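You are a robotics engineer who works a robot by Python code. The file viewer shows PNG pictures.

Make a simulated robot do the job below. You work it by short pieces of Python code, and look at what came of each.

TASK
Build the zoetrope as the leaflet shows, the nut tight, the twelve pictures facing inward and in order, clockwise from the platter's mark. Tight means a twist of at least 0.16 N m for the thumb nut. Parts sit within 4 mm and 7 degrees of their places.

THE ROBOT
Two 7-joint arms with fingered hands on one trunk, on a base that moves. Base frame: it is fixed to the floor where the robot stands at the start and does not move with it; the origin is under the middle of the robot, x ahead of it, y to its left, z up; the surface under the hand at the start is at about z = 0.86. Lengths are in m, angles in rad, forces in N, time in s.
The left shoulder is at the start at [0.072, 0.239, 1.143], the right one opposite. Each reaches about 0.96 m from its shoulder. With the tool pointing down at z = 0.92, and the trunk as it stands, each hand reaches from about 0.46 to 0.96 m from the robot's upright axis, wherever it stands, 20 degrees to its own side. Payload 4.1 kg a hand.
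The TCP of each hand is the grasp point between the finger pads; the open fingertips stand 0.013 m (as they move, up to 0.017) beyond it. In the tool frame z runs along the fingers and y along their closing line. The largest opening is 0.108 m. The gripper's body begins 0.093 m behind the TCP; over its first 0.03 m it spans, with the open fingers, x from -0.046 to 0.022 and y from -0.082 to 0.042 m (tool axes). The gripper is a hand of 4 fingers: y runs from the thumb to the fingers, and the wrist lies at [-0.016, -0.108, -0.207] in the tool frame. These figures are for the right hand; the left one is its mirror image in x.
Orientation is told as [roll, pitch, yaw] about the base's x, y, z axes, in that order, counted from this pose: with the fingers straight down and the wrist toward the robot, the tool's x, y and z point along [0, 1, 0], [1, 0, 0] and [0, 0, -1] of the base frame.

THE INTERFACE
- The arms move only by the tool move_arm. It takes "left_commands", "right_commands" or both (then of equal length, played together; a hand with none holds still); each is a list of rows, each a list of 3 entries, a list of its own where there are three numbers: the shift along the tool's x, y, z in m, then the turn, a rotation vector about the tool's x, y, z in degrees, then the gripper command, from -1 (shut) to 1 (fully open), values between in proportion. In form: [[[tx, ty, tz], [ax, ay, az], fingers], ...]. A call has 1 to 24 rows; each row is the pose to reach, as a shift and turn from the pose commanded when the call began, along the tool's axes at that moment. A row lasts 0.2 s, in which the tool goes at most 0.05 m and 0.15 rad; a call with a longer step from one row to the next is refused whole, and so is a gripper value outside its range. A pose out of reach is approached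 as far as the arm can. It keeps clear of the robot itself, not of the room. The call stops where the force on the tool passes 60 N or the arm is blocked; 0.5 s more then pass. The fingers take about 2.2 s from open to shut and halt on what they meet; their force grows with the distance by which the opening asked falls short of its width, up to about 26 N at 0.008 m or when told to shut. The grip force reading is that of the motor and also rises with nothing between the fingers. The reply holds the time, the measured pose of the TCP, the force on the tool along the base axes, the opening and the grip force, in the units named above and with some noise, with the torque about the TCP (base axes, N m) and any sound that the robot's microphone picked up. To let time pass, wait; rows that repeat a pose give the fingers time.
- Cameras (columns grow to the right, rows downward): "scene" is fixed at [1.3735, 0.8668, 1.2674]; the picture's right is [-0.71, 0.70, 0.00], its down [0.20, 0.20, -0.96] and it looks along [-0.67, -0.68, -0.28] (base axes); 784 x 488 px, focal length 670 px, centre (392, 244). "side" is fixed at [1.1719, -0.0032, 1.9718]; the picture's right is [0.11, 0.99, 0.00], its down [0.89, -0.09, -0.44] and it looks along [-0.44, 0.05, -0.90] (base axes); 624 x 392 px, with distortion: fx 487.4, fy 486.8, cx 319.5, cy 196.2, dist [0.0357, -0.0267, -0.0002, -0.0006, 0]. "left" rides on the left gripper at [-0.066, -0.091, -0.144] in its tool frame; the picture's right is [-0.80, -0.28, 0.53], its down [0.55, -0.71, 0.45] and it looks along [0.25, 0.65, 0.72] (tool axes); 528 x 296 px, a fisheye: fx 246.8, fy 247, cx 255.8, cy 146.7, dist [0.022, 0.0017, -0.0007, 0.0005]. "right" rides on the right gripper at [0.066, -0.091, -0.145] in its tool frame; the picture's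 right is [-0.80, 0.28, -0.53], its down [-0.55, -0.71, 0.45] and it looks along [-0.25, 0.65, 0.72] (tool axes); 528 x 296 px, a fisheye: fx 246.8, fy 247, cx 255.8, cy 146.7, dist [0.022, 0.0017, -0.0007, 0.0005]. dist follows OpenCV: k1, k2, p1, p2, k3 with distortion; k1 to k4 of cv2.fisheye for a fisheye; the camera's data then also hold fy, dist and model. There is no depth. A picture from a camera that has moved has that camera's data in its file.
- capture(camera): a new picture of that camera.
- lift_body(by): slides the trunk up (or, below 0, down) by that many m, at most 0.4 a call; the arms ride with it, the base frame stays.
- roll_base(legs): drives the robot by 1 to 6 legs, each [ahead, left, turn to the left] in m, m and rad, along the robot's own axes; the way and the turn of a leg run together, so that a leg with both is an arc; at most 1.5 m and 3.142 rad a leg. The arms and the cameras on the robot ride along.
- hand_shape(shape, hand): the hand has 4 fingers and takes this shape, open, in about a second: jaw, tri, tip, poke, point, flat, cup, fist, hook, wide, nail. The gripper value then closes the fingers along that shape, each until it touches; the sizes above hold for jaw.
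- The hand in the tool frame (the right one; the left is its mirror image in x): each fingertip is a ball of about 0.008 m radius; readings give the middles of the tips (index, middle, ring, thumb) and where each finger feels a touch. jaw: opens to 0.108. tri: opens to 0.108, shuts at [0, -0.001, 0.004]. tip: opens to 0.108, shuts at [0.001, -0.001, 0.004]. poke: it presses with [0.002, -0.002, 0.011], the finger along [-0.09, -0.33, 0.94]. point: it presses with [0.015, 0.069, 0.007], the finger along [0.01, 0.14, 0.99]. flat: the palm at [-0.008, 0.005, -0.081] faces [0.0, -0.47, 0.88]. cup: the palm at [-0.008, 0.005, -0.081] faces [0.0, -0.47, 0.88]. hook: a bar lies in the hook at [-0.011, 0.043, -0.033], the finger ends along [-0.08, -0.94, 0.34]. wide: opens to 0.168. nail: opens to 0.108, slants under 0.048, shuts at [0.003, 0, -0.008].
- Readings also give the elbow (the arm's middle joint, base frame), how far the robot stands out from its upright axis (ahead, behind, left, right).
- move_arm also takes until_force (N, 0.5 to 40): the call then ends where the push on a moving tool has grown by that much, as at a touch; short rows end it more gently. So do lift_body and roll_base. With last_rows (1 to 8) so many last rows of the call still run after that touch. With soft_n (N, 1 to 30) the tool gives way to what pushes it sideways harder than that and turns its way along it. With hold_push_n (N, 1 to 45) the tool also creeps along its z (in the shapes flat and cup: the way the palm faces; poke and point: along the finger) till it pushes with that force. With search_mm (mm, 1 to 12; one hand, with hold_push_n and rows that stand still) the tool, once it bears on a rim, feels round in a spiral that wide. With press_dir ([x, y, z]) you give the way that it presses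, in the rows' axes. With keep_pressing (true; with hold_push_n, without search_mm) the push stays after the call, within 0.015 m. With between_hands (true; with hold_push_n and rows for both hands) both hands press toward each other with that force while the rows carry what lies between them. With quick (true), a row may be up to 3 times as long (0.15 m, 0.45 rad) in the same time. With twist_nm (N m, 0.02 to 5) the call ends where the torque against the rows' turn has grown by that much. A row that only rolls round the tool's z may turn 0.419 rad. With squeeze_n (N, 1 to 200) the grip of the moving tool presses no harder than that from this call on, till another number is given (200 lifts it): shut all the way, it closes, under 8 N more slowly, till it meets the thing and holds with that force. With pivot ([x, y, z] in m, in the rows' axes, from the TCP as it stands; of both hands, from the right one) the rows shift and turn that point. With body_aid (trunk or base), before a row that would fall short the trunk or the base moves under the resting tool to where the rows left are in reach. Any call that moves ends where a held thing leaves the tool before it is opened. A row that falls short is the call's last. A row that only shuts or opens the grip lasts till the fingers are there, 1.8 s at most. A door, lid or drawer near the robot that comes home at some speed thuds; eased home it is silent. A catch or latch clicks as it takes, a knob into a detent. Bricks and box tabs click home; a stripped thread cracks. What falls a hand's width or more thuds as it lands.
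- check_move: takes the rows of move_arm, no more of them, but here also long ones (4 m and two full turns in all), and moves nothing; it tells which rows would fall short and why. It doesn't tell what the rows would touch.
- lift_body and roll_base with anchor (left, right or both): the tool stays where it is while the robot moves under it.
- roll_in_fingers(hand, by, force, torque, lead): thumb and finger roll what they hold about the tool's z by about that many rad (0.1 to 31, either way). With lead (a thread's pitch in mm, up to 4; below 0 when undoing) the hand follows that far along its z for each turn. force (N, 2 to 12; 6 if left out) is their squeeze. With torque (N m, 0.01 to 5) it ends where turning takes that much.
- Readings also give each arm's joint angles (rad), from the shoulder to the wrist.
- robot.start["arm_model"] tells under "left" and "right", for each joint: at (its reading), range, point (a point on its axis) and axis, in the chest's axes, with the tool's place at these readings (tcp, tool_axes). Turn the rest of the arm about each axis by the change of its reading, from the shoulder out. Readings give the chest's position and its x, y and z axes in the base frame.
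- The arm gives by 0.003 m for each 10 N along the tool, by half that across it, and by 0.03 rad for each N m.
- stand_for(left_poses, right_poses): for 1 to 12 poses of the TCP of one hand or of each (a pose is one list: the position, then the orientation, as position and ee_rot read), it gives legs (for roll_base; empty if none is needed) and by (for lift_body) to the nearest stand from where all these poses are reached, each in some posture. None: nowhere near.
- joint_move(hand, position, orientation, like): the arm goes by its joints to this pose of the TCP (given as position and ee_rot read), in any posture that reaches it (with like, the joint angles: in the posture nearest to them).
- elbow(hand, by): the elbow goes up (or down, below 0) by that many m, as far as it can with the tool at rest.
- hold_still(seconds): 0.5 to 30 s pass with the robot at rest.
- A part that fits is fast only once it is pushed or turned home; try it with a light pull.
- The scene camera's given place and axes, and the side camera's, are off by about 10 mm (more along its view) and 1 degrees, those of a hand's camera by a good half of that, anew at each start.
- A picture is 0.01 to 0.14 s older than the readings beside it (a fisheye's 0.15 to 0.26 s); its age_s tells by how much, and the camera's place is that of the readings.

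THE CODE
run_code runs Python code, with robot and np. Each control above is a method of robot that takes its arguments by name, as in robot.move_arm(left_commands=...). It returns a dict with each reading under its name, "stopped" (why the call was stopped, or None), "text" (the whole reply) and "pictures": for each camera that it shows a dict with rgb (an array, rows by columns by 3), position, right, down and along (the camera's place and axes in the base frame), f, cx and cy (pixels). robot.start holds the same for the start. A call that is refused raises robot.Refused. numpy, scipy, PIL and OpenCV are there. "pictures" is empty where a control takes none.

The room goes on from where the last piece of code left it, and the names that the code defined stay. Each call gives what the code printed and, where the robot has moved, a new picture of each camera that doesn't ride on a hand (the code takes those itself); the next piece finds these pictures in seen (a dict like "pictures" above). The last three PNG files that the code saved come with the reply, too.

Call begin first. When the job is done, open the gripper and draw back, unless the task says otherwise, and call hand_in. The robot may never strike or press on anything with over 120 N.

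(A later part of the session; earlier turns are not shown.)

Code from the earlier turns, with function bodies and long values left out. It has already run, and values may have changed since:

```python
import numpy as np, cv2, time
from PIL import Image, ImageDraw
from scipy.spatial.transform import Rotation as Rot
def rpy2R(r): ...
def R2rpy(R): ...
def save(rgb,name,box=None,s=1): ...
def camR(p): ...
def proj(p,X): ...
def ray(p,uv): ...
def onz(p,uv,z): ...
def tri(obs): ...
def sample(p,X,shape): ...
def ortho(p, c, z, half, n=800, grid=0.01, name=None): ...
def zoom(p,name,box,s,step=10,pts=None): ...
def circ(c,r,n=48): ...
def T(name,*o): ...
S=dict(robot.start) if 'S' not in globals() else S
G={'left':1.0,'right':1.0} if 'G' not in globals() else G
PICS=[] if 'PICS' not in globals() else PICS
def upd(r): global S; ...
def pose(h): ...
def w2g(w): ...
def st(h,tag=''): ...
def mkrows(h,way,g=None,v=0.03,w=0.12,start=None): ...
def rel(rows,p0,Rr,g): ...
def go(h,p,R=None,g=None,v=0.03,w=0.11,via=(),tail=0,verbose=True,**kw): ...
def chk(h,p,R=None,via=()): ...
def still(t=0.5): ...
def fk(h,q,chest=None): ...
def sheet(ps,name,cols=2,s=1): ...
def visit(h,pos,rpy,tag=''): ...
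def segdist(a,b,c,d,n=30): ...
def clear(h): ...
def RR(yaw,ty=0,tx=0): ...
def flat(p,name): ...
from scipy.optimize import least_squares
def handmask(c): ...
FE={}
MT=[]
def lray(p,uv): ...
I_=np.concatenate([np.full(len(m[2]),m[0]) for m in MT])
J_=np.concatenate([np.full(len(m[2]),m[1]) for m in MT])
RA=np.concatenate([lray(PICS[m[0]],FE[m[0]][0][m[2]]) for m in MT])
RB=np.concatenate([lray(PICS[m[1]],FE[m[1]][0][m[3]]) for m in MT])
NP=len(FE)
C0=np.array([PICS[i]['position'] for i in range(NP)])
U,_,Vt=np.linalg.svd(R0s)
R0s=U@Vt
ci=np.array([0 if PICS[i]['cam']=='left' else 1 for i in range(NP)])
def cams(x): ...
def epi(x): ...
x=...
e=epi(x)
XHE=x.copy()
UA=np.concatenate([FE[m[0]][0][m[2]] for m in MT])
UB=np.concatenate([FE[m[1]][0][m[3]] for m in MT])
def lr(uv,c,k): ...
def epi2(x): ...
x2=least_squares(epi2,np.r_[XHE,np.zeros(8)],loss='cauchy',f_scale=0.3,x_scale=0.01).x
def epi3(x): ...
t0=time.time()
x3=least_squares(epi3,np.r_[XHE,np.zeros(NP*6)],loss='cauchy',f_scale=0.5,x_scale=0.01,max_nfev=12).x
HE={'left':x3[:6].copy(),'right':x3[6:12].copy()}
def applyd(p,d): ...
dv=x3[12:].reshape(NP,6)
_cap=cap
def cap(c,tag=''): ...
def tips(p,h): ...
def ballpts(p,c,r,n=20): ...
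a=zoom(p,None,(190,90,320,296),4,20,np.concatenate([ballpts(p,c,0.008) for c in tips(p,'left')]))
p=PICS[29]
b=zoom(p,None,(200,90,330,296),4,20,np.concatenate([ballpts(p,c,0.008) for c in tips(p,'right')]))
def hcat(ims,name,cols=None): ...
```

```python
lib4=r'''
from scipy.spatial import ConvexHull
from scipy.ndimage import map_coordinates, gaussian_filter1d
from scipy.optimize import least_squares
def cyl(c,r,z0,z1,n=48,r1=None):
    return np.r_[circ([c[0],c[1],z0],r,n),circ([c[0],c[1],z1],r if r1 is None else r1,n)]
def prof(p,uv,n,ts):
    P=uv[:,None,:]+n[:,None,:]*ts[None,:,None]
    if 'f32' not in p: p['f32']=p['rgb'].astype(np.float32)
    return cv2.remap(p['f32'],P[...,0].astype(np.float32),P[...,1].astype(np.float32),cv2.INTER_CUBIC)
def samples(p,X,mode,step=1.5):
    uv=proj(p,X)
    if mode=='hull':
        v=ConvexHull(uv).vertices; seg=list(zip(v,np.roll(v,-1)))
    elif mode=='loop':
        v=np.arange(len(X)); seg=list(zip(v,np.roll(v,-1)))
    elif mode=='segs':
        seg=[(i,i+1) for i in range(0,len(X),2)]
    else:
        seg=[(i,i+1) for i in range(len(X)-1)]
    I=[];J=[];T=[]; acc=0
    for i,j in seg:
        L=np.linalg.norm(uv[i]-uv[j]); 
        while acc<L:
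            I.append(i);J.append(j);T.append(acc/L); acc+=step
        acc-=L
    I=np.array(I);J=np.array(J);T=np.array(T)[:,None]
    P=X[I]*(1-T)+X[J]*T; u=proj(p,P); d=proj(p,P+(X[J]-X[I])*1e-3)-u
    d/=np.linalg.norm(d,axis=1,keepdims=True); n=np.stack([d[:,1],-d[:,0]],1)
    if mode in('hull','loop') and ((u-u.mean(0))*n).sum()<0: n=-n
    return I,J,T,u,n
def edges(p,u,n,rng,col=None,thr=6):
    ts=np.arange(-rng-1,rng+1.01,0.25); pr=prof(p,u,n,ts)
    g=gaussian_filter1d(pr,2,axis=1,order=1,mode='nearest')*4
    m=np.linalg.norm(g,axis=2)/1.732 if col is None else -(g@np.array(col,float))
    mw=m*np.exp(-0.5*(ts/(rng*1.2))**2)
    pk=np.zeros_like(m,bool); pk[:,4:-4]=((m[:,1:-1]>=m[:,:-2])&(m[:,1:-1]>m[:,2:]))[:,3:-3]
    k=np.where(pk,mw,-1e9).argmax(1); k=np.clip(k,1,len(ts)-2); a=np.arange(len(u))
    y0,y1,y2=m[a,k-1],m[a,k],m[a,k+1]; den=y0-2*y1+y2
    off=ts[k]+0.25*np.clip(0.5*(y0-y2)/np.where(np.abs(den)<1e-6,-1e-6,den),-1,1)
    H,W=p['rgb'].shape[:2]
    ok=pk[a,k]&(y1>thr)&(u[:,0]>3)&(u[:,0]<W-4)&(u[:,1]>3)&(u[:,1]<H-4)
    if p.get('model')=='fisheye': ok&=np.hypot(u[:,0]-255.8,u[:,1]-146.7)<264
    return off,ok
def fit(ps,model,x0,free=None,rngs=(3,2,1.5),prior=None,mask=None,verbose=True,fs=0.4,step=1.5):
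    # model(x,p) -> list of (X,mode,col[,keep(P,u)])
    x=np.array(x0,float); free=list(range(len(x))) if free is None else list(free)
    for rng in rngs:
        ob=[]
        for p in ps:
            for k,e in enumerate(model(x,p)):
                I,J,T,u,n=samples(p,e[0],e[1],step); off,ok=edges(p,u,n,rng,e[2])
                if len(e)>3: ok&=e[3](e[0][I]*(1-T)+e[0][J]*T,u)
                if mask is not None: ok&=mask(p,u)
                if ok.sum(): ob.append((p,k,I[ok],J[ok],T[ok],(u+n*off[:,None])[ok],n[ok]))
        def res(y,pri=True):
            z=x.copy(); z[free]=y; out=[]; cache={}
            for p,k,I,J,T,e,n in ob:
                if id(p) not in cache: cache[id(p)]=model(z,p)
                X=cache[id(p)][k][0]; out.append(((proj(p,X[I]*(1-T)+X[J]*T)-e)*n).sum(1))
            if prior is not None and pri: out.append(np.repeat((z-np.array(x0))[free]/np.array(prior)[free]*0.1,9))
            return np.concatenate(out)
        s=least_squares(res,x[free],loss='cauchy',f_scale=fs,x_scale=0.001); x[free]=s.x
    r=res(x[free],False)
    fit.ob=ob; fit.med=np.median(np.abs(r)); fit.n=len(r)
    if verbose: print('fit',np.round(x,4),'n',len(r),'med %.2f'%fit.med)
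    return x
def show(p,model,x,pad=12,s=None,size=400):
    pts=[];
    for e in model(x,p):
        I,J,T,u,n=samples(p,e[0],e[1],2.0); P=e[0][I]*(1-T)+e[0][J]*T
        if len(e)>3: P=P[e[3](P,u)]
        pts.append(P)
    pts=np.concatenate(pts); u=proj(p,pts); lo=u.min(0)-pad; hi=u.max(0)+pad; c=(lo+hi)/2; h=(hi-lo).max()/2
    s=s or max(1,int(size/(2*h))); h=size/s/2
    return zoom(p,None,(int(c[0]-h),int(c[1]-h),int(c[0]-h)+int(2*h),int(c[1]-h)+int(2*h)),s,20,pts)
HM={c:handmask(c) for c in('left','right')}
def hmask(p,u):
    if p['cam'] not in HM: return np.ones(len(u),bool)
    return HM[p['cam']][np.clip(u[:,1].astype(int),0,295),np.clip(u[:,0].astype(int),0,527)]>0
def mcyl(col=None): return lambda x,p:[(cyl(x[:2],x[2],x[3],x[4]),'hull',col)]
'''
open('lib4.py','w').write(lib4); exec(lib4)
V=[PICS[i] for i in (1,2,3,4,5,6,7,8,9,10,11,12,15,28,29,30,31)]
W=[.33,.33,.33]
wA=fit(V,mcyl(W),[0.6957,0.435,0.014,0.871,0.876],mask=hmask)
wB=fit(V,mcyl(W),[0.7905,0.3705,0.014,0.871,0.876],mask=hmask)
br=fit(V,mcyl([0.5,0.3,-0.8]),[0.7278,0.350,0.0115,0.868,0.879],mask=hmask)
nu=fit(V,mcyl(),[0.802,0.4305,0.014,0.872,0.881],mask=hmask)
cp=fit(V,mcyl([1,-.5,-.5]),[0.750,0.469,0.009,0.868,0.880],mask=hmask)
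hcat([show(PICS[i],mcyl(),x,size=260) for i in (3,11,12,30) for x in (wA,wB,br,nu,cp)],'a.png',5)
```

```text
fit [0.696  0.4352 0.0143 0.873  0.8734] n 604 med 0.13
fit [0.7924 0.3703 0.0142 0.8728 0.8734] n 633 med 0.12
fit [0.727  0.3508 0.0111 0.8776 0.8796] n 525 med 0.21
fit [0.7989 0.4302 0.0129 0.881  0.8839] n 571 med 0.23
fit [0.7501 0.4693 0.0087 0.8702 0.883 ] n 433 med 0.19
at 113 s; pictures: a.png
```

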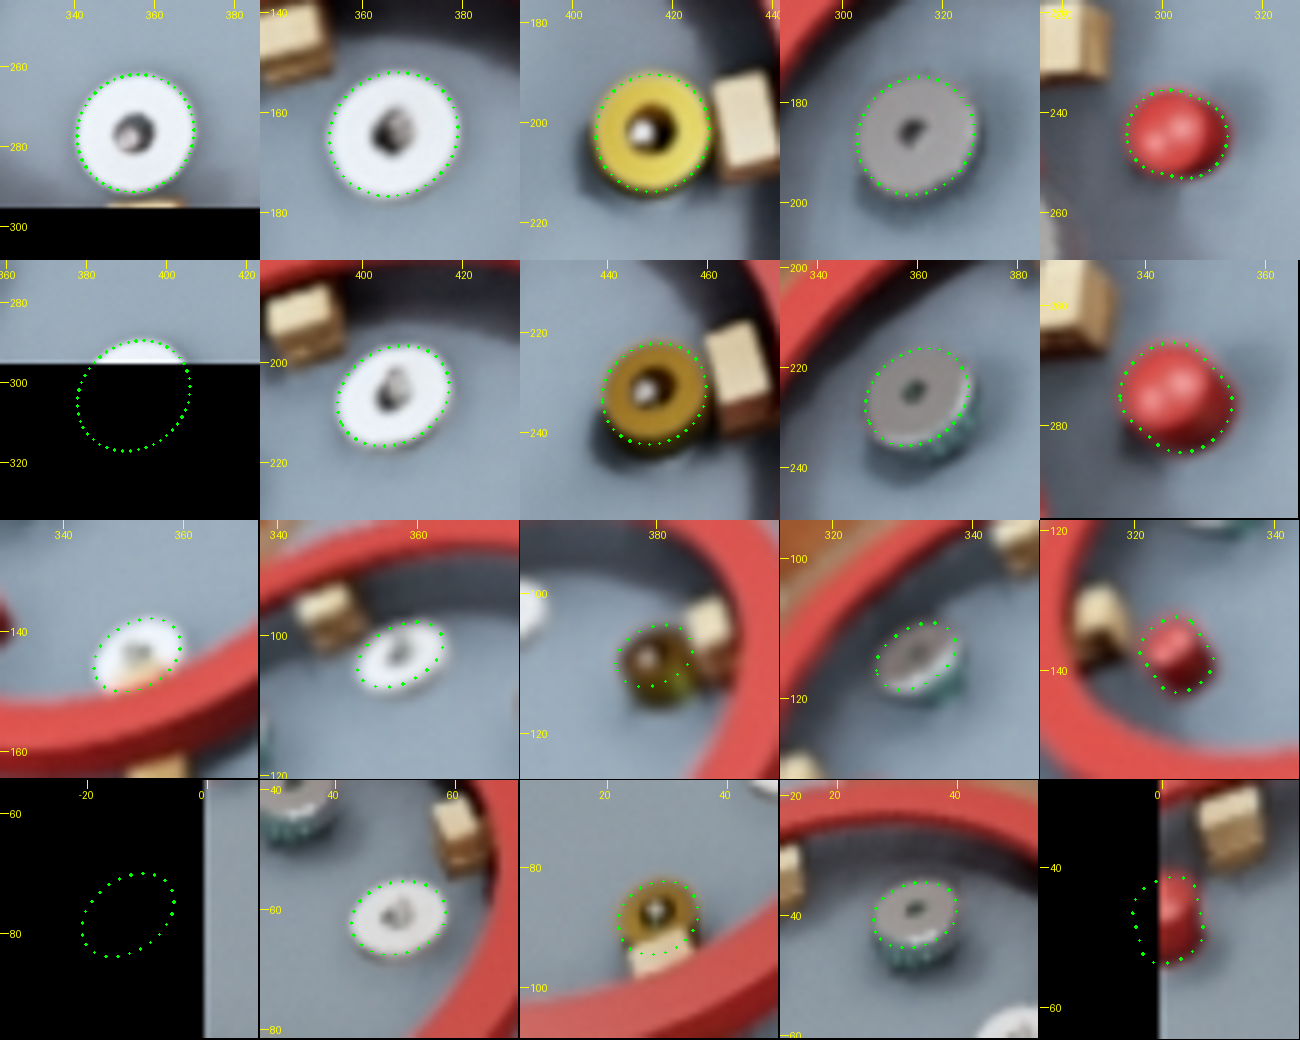

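```python
def box(c,a,b,th,z0,z1):
    R=np.array([[np.cos(th),-np.sin(th)],[np.sin(th),np.cos(th)]]); P=[]
    for z in (z0,z1):
        q=np.array([[a,b],[-a,b],[-a,-b],[a,-b],[a,b]])
        for i in range(4):
            for t in np.linspace(0,1,10,endpoint=False):
                P.append(np.r_[R@(q[i]*(1-t)+q[i+1]*t)+c,z])
    return np.array(P)
def mtray(x,p): return [(box(x[:2],x[2],x[3],x[4],x[5],x[5])[:40],'loop',[-0.3,0.2,0.7])]
V=[PICS[i] for i in (1,2,3,4,5,6,7,8,9,10,11,12,15,27,28,29,30,31)]
tr=fit(V,mtray,[0.752,0.410,0.119,0.119,np.radians(-20.5),0.866],rngs=(5,3,1.5),mask=hmask)
RED=[1,-.5,-.5]
def mring(x,p): return [(cyl(x[:2],x[2],x[3],x[4],96),'hull',RED),(circ([x[0],x[1],x[4]],x[5],96),'loop',-np.array(RED),lambda P,u:((P[:,:2]-x[:2])@(p['position'][:2]-x[:2]))>-0.002)]
rg=fit(V,mring,[0.752,0.410,0.103,0.876,0.893,0.086],rngs=(5,3,1.5),mask=hmask)
V2=[PICS[i] for i in (14,15,16,17,18,19,27,28,29,30,31,32,33,34,35)]
DARK=[-.6,-.3,-.1]
bs=fit(V2,mcyl(DARK),[0.637,0.074,0.064,0.86,0.868],rngs=(6,3,1.5),mask=hmask)
V3=[PICS[i] for i in (17,18,19,22,23,24,25,26,32,33,34,35,15,16)]
pt=fit(V3,mcyl([0.5,-1,-.3]),[0.83,-0.268,0.107,0.86,0.865],rngs=(6,3,1.5),mask=hmask)
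hcat([show(PICS[2],mtray,tr,size=500),show(PICS[12],mring,rg,size=500),show(PICS[9],mring,rg,size=500),show(PICS[15],mcyl(),bs,size=500),show(PICS[23],mcyl(),pt,size=500),show(PICS[33],mcyl(),pt,size=500)],'a.png',3)
```

```text
fit [ 0.755   0.4111  0.1207  0.1215 -0.3539  0.8605] n 395 med 0.77
fit [0.7483 0.4087 0.1061 0.8767 0.8911 0.0878] n 5933 med 0.19
fit [0.6341 0.0694 0.0652 0.8603 0.8675] n 2397 med 0.16
fit [ 0.8311 -0.2773  0.1096  0.8593  0.862 ] n 1906 med 0.38
at 113 s; pictures: a.png
```

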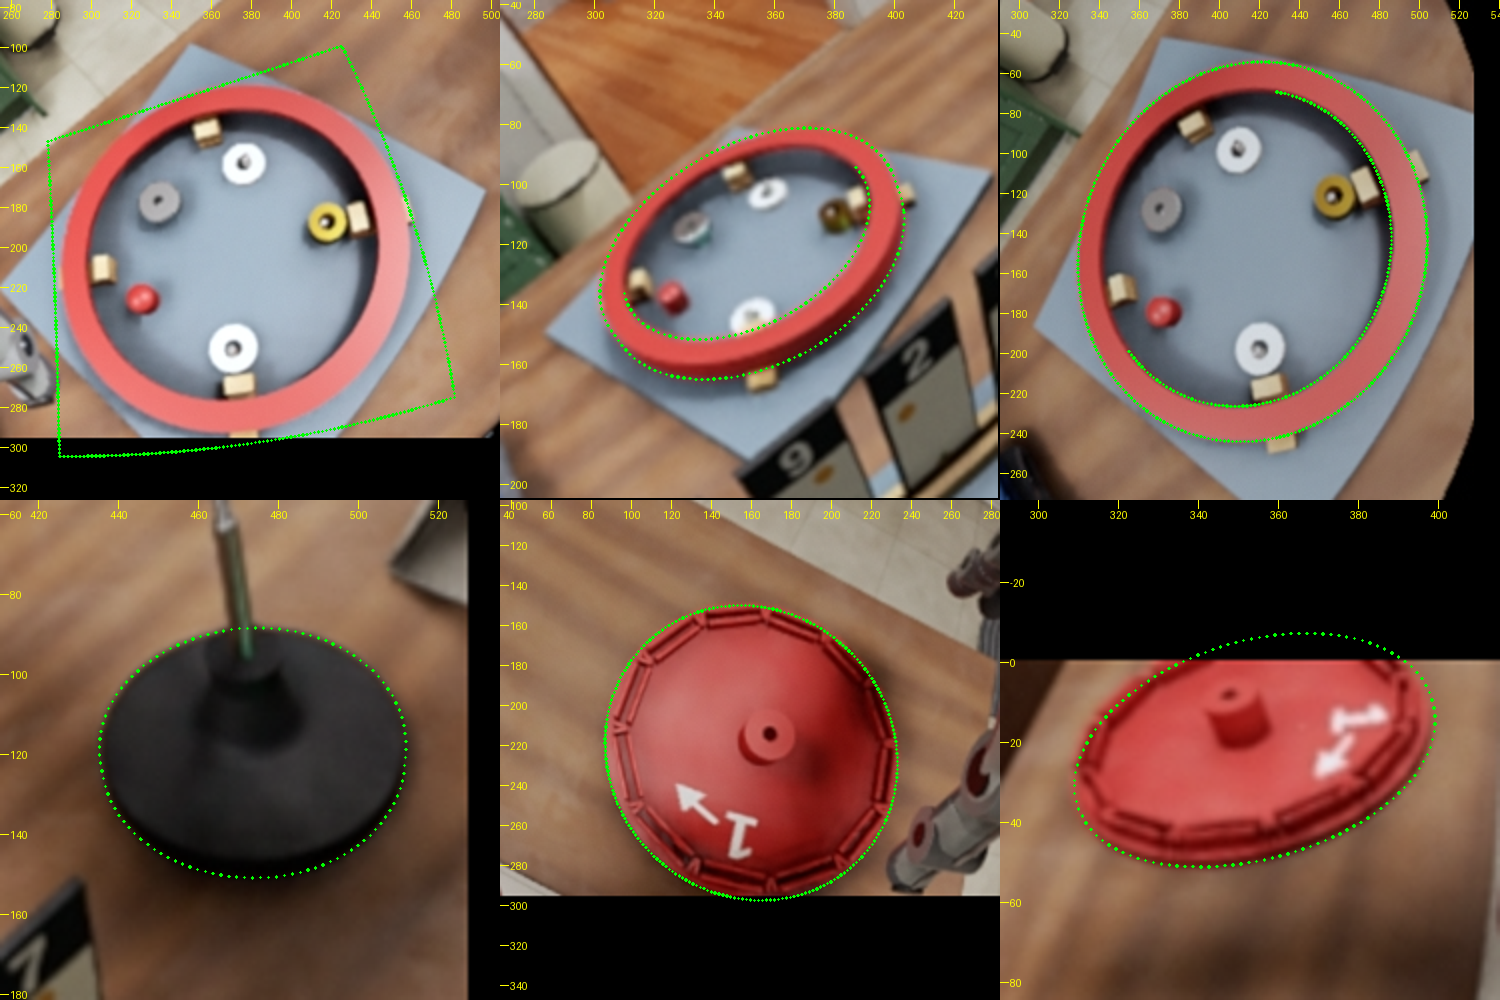

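```python
tr=fit(V,mtray,[0.7483,0.4087,0.119,0.119,np.radians(20.5),0.866],rngs=(5,3,1.5),mask=hmask)
V4=[PICS[i] for i in (1,4,5,6,12,13,14,15,16,18,28,29,30,34)]
rk=fit(V4,mtray,[0.487,0.38,0.08,0.187,np.radians(6.2),0.866],rngs=(6,3,1.5),mask=hmask)
def avgcap(c,n=6):
    ps=[robot.capture(camera=c)['pictures'][c] for i in range(n)]
    p=dict(ps[0]); p['rgb']=np.mean([q['rgb'] for q in ps],0).round().astype(np.uint8); p['cam']=c
    p['S']={k:v for k,v in S.items() if k not in('pictures','arm_model','text')}
    if c in HE: applyd(p,HE[c])
    return p
sc=avgcap('scene'); sd=avgcap('side')
def fitcam(p,items,d0=np.zeros(6),rngs=(8,5,3,1.5),prior=None):
    d=np.array(d0,float)
    for rng in rngs:
        applyd(p,d); ob=[]
        for m,x in items:
            for e in m(x,p):
                I,J,T,u,n=samples(p,e[0],e[1]); off,ok=edges(p,u,n,rng,e[2]); P=e[0][I]*(1-T)+e[0][J]*T
                if len(e)>3: ok&=e[3](P,u)
                ok&=hmask(p,u)
                ob.append((P[ok],(u+n*off[:,None])[ok],n[ok]))
        P,E,N=[np.concatenate([o[k] for o in ob]) for k in range(3)]
        def res(y):
            applyd(p,y); r=((proj(p,P)-E)*N).sum(1)
            return r if prior is None else np.r_[r,np.repeat((y-d0)/prior*0.1,30)]
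        s=least_squares(res,d,loss='cauchy',f_scale=0.2*rng,x_scale=0.001); d=s.x
    applyd(p,d); print('cam',np.round(d*1000,1),len(P),'med %.2f'%np.median(np.abs(s.fun[:len(P)])))
    return d
items=[(mtray,tr),(mtray,rk),(mring,rg),(mcyl(DARK),bs),(mcyl([0.5,-1,-.3]),pt),(mcyl(W),wA),(mcyl(W),wB)]
HE['scene']=fitcam(sc,items); HE['side']=fitcam(sd,items)
def overlay(p,items,box,s,name):
    pts=[]
    for m,x in items:
        for e in m(x,p):
            I,J,T,u,n=samples(p,e[0],e[1],2); pts.append(e[0][I]*(1-T)+e[0][J]*T)
    return zoom(p,name,box,s,20,np.concatenate(pts))
overlay(sc,items,(90,200,740,480),2,'a.png'); overlay(sd,items,(120,70,560,350),3,'b.png')
```

```text
fit [0.7488 0.4096 0.1197 0.1196 0.3832 0.8669] n 3887 med 0.15
fit [0.4822 0.3969 0.0798 0.2097 0.1199 0.8668] n 1671 med 0.19
cam [ -3.    0.2   6.5   4.6   0.1 -10. ] 1346 med 0.26
cam [  4.7  -0.7  -7.5  -2.1 -14.7  -6.5] 958 med 0.17
at 113 s; pictures: a.png, b.png
```

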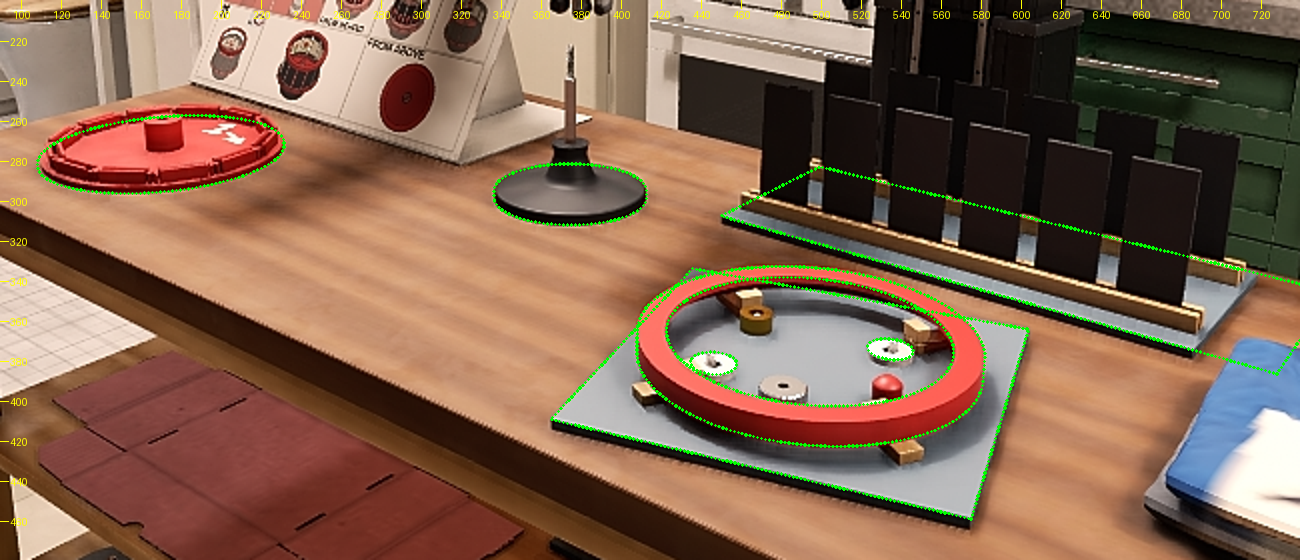

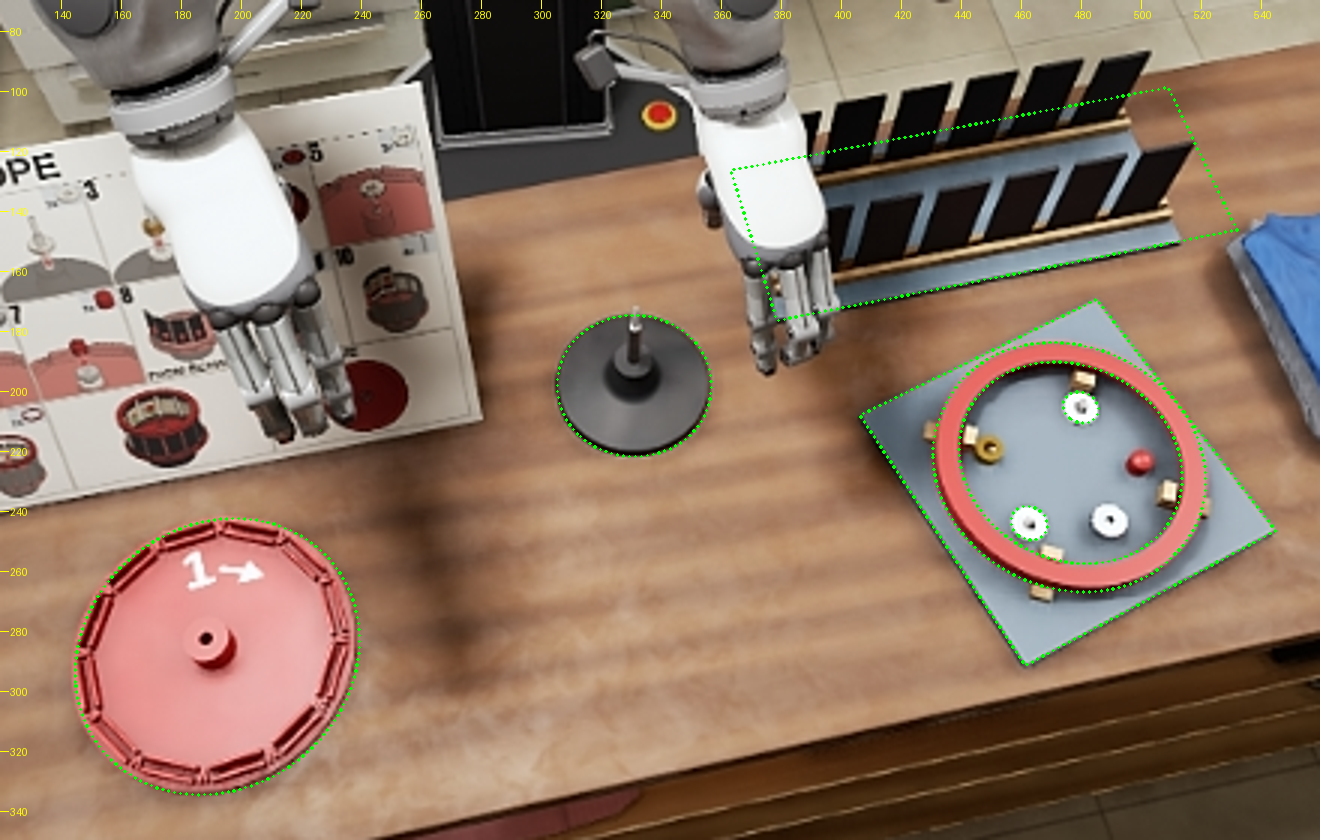

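```python
def elev(p,c,half,z0,z1,ppm=5000,grid=0.005,udir=None,name=None):
    d=np.array(c[:2])-p['position'][:2]; d/=np.linalg.norm(d); u=np.array([d[1],-d[0],0]) if udir is None else np.array(udir,float)
    a=np.arange(-half,half,1/ppm); z=np.arange(z1,z0,-1/ppm)
    X=np.array([c[0],c[1],0])+a[None,:,None]*u+z[:,None,None]*np.array([0,0,1.])
    im=Image.fromarray(sample(p,X,(len(z),len(a)))); dr=ImageDraw.Draw(im)
    for zz in np.arange(np.ceil(z0/grid),z1/grid)*grid:
        v=(z1-zz)*ppm; dr.line([(0,v),(10,v)],fill=(255,255,0)); dr.text((12,v-5),'%.3f'%zz,fill=(255,255,0)); dr.point([(half*ppm,v),(half*ppm+1,v),(half*ppm-1,v)],fill=(0,255,0))
    for aa in np.arange(np.ceil(-half/grid),half/grid)*grid:
        x=(aa+half)*ppm; dr.line([(x,0),(x,8)],fill=(255,255,0)); dr.text((x-6,9),'%d'%round(aa*1000),fill=(255,255,0))
    if name: im.save(name)
    return im
hcat([elev(p,bs,0.03,0.86,1.01,6000) for p in (sc,PICS[15],PICS[14],PICS[16])],'a.png')
hcat([elev(sc,c,0.03,0.855,0.905,7000) for c in (wA,wB,br,nu,cp,pt)],'b.png',3)
```

```text
at 113 s; pictures: a.png, b.png
```

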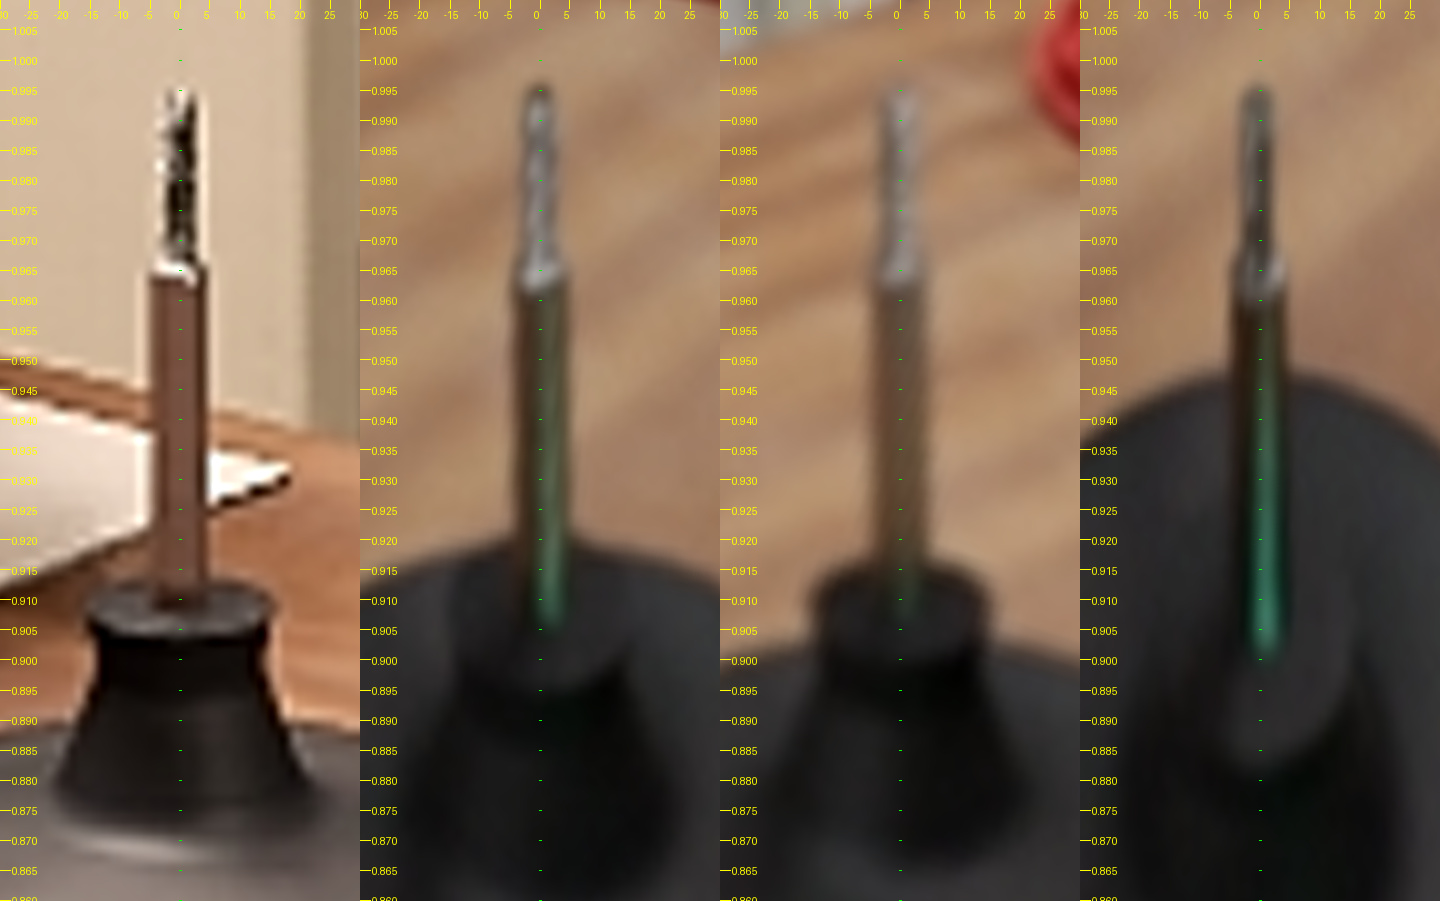

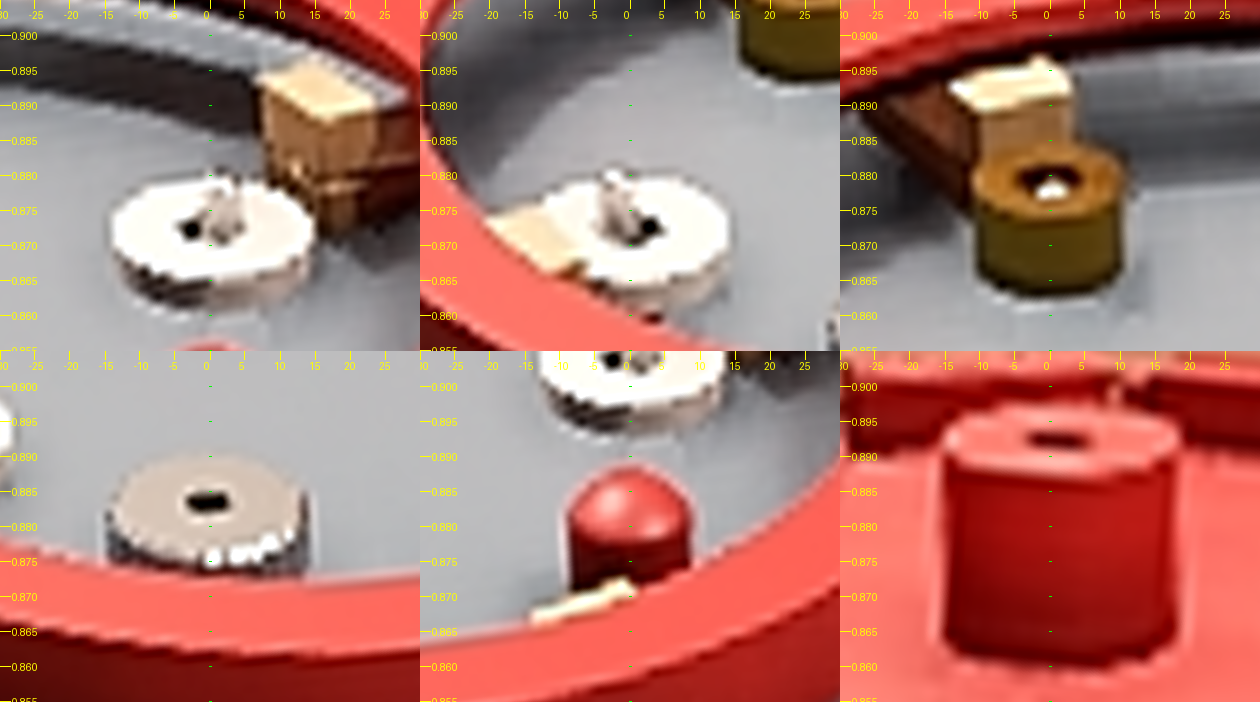

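```python
go('left',[0.74,0.40,1.05],rpy2R([0,0,0]),via=[([0.70,0.25,1.08],rpy2R([0,0,0]))])
r=upd(robot.elbow(hand='left',by=0.12)); print(S['left_elbow'],S['left_joint angles'])
def grip(h,g,n=1,**kw):
    G[h]=g
    r=upd(robot.move_arm(**{h+'_commands':[[[0,0,0],[0,0,0],float(g)]]*n},**kw)); return r
def shape(h,s):
    r=upd(robot.hand_shape(shape=s,hand=h)); G[h]=1.0; return r
ims=[]
for sh in ('tip','nail'):
    shape('left',sh); print(sh,S['left_gripper_width'],S['left_fingertips'])
    for w in (0.05,0.038,0.028,0.02,0.0):
        grip('left',w2g(w),2); print(w,S['left_gripper_width'],S['left_fingertips'],S['left_gripper_force'])
        if w==0.038:
            still(); a=cap('scene'); b=cap('left'); c=cap('side')
            u=proj(a,pose('left')[0])[0].astype(int); ims.append(zoom(a,None,(u[0]-65,u[1]-100,u[0]+65,u[1]+30),4,0)); ims.append(zoom(b,None,(170,80,370,280),3,0))
hcat(ims,'a.png',2)
```

```text
left t 115.2 p [0.7388, 0.3993, 1.0502] rot [0.002, 0.001, -0.003] F [0.1, 0.3, 0.1] T [-0.03, -0.03, 0.04] w 0.1077 gf 0.1 stop: None
[0.3324, 0.5332, 1.2927] [1.213, 1.229, -1.351, 1.611, 1.117, -0.857, 0.86]
tip 0.1039 [[-0.0006, 0.0596, 0.0038], [0.0096, -0.0044, -0.0487], [0.0272, -0.0078, -0.0545], [0.0072, -0.0608, 0.0015]]
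0.05 0.0507 [[0.0001, 0.0331, 0.0036], [0.01, -0.0038, -0.0513], [0.0269, -0.008, -0.0597], [0.0033, -0.0323, 0.0026]] 0.1
0.038 0.0376 [[0.0, 0.0274, 0.0041], [0.01, -0.0038, -0.0513], [0.0266, -0.0083, -0.0606], [0.0023, -0.0272, 0.0031]] 0.1
0.028 0.0265 [[0.0002, 0.0211, 0.0038], [0.0091, -0.0034, -0.051], [0.0266, -0.0083, -0.0606], [0.0011, -0.0222, 0.0028]] 0.0
0.02 0.0208 [[-0.0004, 0.0173, 0.0035], [0.0091, -0.0034, -0.051], [0.0266, -0.0083, -0.0606], [0.001, -0.0178, 0.0029]] 0.1
0.0 0.0001 [[-0.0023, 0.0014, 0.0039], [0.0084, -0.0038, -0.0554], [0.0271, -0.006, -0.0624], [-0.0012, -0.0066, 0.0027]] 25.8
nail 0.1038 [[-0.0001, 0.058, 0.0044], [0.0094, -0.0034, -0.051], [0.0266, -0.0084, -0.0601], [0.0074, -0.0563, 0.0027]]
0.05 0.0497 [[-0.0002, 0.032, -0.0073], [0.0094, -0.0034, -0.051], [0.0273, -0.0068, -0.0595], [0.0023, -0.033, -0.0076]] 0.0
0.038 0.0379 [[-0.0008, 0.0273, -0.0077], [0.0097, -0.004, -0.051], [0.0268, -0.0074, -0.0586], [0.001, -0.0274, -0.0095]] 0.1
0.028 0.0274 [[-0.0024, 0.0222, -0.0067], [0.0088, -0.0048, -0.0519], [0.0274, -0.008, -0.0599], [-0.0004, -0.0222, -0.0091]] 0.1
0.02 0.0187 [[-0.0021, 0.017, -0.0069], [0.0088, -0.0048, -0.0519], [0.0274, -0.008, -0.0599], [-0.0014, -0.0182, -0.0084]] 0.0
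0.0 0.0003 [[-0.004, 0.0038, -0.0079], [0.0092, -0.0042, -0.0553], [0.0265, -0.0071, -0.064], [-0.0032, -0.0053, -0.0096]] 26.2
at 135 s; pictures: scene, side, a.png
```

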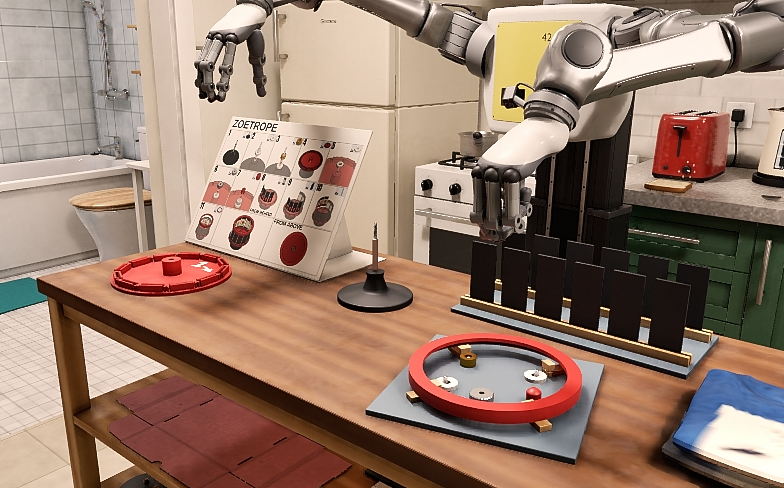

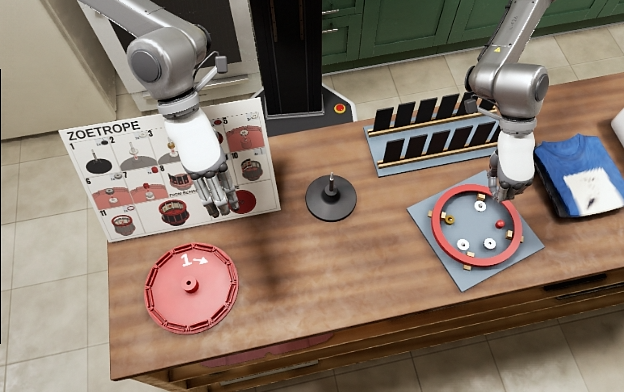

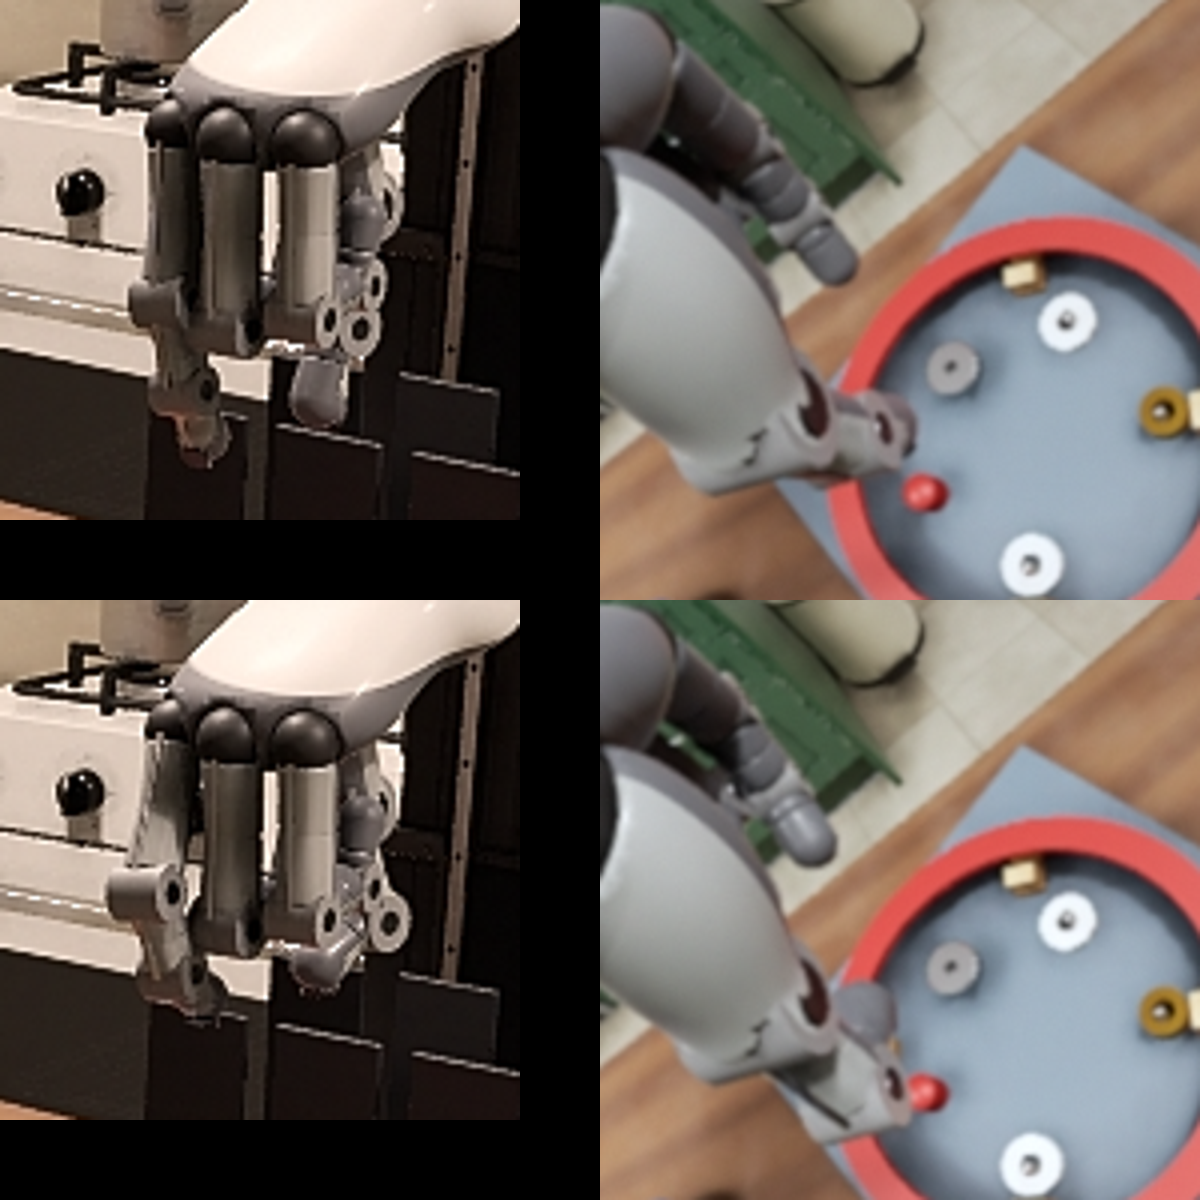

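```python
grip('left',w2g(0.038),2)
go('left',[0.76,0.22,0.93],rpy2R([0,0,-0.76]),via=[([0.76,0.22,1.02],rpy2R([0,0,-0.76]))])
print(S['left_elbow'],S['left_joint angles'])
ims=[]
def profile(h,half=0.075,up=0.11,ppm=5000):
    still(); a=avgcap('scene',3); p,R=pose(h)
    return elev(a,p,half,p[2]-0.025,p[2]+up,ppm,0.01,udir=R[:,1])
ims.append(profile('left')); print(S['left_position'],S['left_fingertips'])
shape('left','tip'); grip('left',w2g(0.038),2); ims.append(profile('left')); print(S['left_position'],S['left_fingertips'])
hcat(ims,'a.png')
```

```text
left t 139.0 p [0.7616, 0.2193, 0.931] rot [-0.001, -0.004, -0.758] F [0.3, 0.5, -0.7] T [0.01, 0.0, -0.05] w 0.0372 gf 0.0 stop: None
[0.4061, 0.4405, 1.2175] [1.185, 0.862, -1.354, 1.344, 1.529, -0.661, -0.066]
[0.7615, 0.2193, 0.931] [[-0.0011, 0.0276, -0.0076], [0.0102, -0.0038, -0.0517], [0.0275, -0.0071, -0.06], [0.0013, -0.0272, -0.009]]
[0.7615, 0.2192, 0.931] [[-0.0016, 0.0256, 0.005], [0.0102, -0.0038, -0.0517], [0.0271, -0.0085, -0.0599], [0.0024, -0.0273, 0.0032]]
at 143 s; pictures: scene, side, a.png
```

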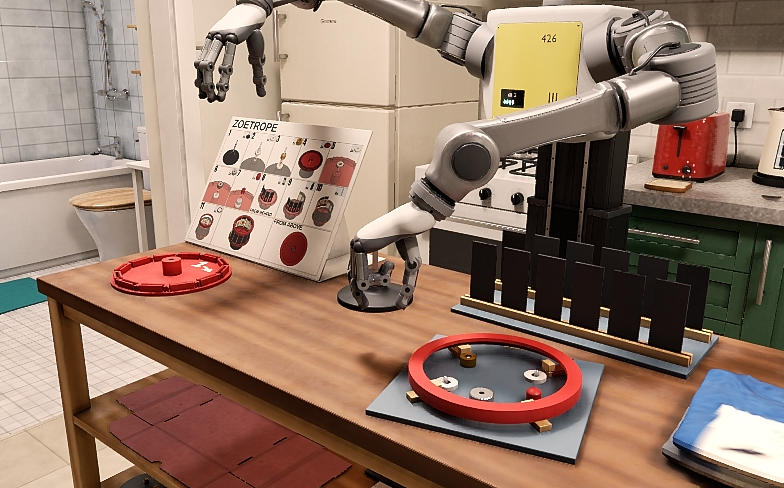

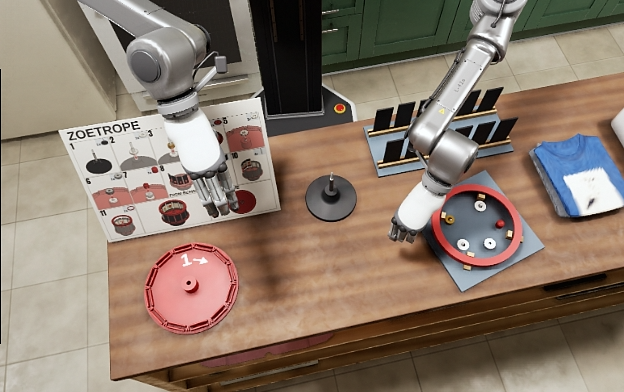

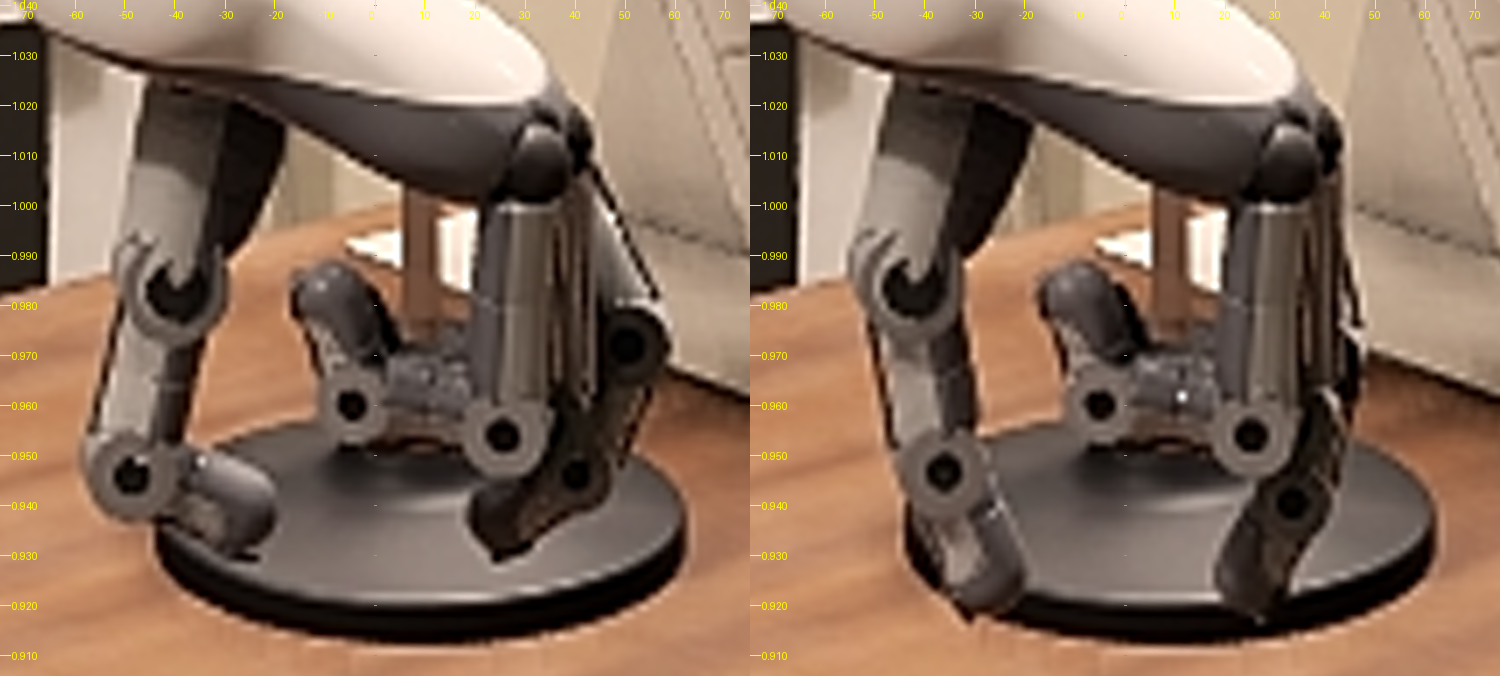

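```python
shape('left','tri'); print(S['left_fingertips'])
for w in (0.036,0.028,0.02,0.034):
    grip('left',w2g(w),2); print(w,S['left_gripper_width'],S['left_fingertips'])
go('left',[0.80,0.17,0.90],rpy2R([0,0,-0.76]))
ims=[profile('left')]
def rowsz(dz,n,g): return [[[0,0,dz*(i+1)/n],[0,0,0],float(g)] for i in range(n)]
go('left',[0.80,0.17,0.882],rpy2R([0,0,-0.76]))
r=upd(robot.move_arm(left_commands=rowsz(0.014,14,G['left']),until_force=2)); print(r['text'][:1200])
r=still(); st('left'); print(S['left_mean force'])
ims.append(profile('left'))
go('left',[0.80,0.17,0.90],rpy2R([0,0,-0.76]))
go('left',[0.80,0.17,0.90],rpy2R([0,0,0.88]))
still(); a=avgcap('scene',3); p,R=pose('left'); ims.append(elev(a,p,0.075,p[2]-0.025,p[2]+0.11,5000,0.01,udir=R[:,0])); print(S['left_joint angles'],S['left_elbow'])
hcat(ims,'a.png',2)
```

```text
[[-0.009, 0.0579, 0.0048], [0.01, 0.0552, 0.0049], [0.0271, -0.0085, -0.0599], [0.0068, -0.061, 0.0021]]
0.036 0.0368 [[-0.0096, 0.026, 0.0046], [0.0089, 0.0251, 0.0045], [0.0272, -0.0085, -0.0592], [0.002, -0.0266, 0.0035]]
0.028 0.0275 [[-0.0101, 0.0216, 0.0043], [0.0105, 0.022, 0.0055], [0.027, -0.0078, -0.0598], [0.0007, -0.0229, 0.0033]]
0.02 0.0186 [[-0.0089, 0.0173, 0.0047], [0.0104, 0.0179, 0.004], [0.027, -0.0078, -0.0598], [0.0015, -0.0178, 0.0035]]
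0.034 0.0325 [[-0.0082, 0.024, 0.0049], [0.0105, 0.0259, 0.0035], [0.027, -0.0078, -0.0598], [0.0024, -0.0254, 0.0032]]
 left t 151.2 p [0.7986, 0.1698, 0.8985] rot [-0.001, -0.004, -0.758] F [0.2, -1.1, 0.1] T [0.0, -0.01, -0.03] w 0.0325 gf 0.1 stop: None
 left t 152.5 p [0.7989, 0.1693, 0.8834] rot [0.007, 0.002, -0.758] F [0.1, 0.3, 0.1] T [0.02, 0.01, 0.03] w 0.0325 gf 0.0 stop: None
time: 155.5
left_position: [0.7999, 0.1695, 0.8728]
left_ee_rot: [0.007, 0.002, -0.758]
left_contact_force: [0.3, 0.1, 0.9]
left_torque: [0.03, 0.0, -0.03]
left_gripper_width: 0.0344
left_gripper_force: 0.0
left_shape: tri
left_fingertips: [[-0.0105, 0.0245, 0.0043], [0.0105, 0.0259, 0.0035], [0.027, -0.0078, -0.0598], [0.0016, -0.0263, 0.0032]]
left_touch: [[-0.0137, 0.0246, 0.0128], -, -, [-0.0022, -0.0289, 0.0133]]
left_joint angles: [1.169, 0.602, -1.325, 0.995, 1.569, -0.656, -0.222]
left_elbow: [0.4378, 0.3581, 1.1739]
right_position: [0.7403, -0.1523, 1.1989]
right_ee_rot: [0.004, 0.005, 0.299]
right_contact_force: [1.0, -0.3, 0.2]
right_torque: [-0.03, 0.03, 0.03]
right_gripper_width: 0.1078
right_gripper_force: 0.0
right_shape: jaw
right_fingertips: [[0.0086, 0.0604, 0.0035], [-0.01, 0.0618, 0.0039], [-0.028, 0.062, 0.0004], [-0.0066, -0.061, 0.0022]]
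right_joint angles: [1.815, 0.984, -1.696, 1.662, 1.459, -0.867, 0.874]
right_elbow: [0.398, -0.4182, 1.4306]
left joints allow a turn about the tool's z of: [0.349, 0.0]
trunk travel left (down, up): [-0.777, 0.163]
robot x, y, heading: [0.0009, -0.0021, -0.0]
stands out: [0.86, 0.293, 0.43, 0.5]
chest position: [-0.0182, 0.
 left t 156.0 p [0.7999, 0.1694, 0.8728] rot [0.007, 0.002, -0.758] F [-0.3, 0.8, 0.3] T [0.01, 0.02, 0.0] w 0.0348 gf 0.1 stop: None
[-0.07, 0.34, 0.95]
 left t 157.9 p [0.7997, 0.17, 0.9016] rot [0.0, 0.001, -0.767] F [0.4, -0.2, 0.6] T [0.03, -0.02, -0.02] w 0.0336 gf 0.0 stop: None
 left t 162.2 p [0.801, 0.1695, 0.8984] rot [0.0, 0.007, 0.879] F [0.3, 0.3, -0.9] T [0.02, -0.01, 0.02] w 0.034 gf 0.1 stop: None
[1.175, 0.372, -1.286, 0.946, 0.684, -1.433, 1.796] [0.4471, 0.2739, 1.1482]
at 163 s; pictures: scene, side, a.png
```

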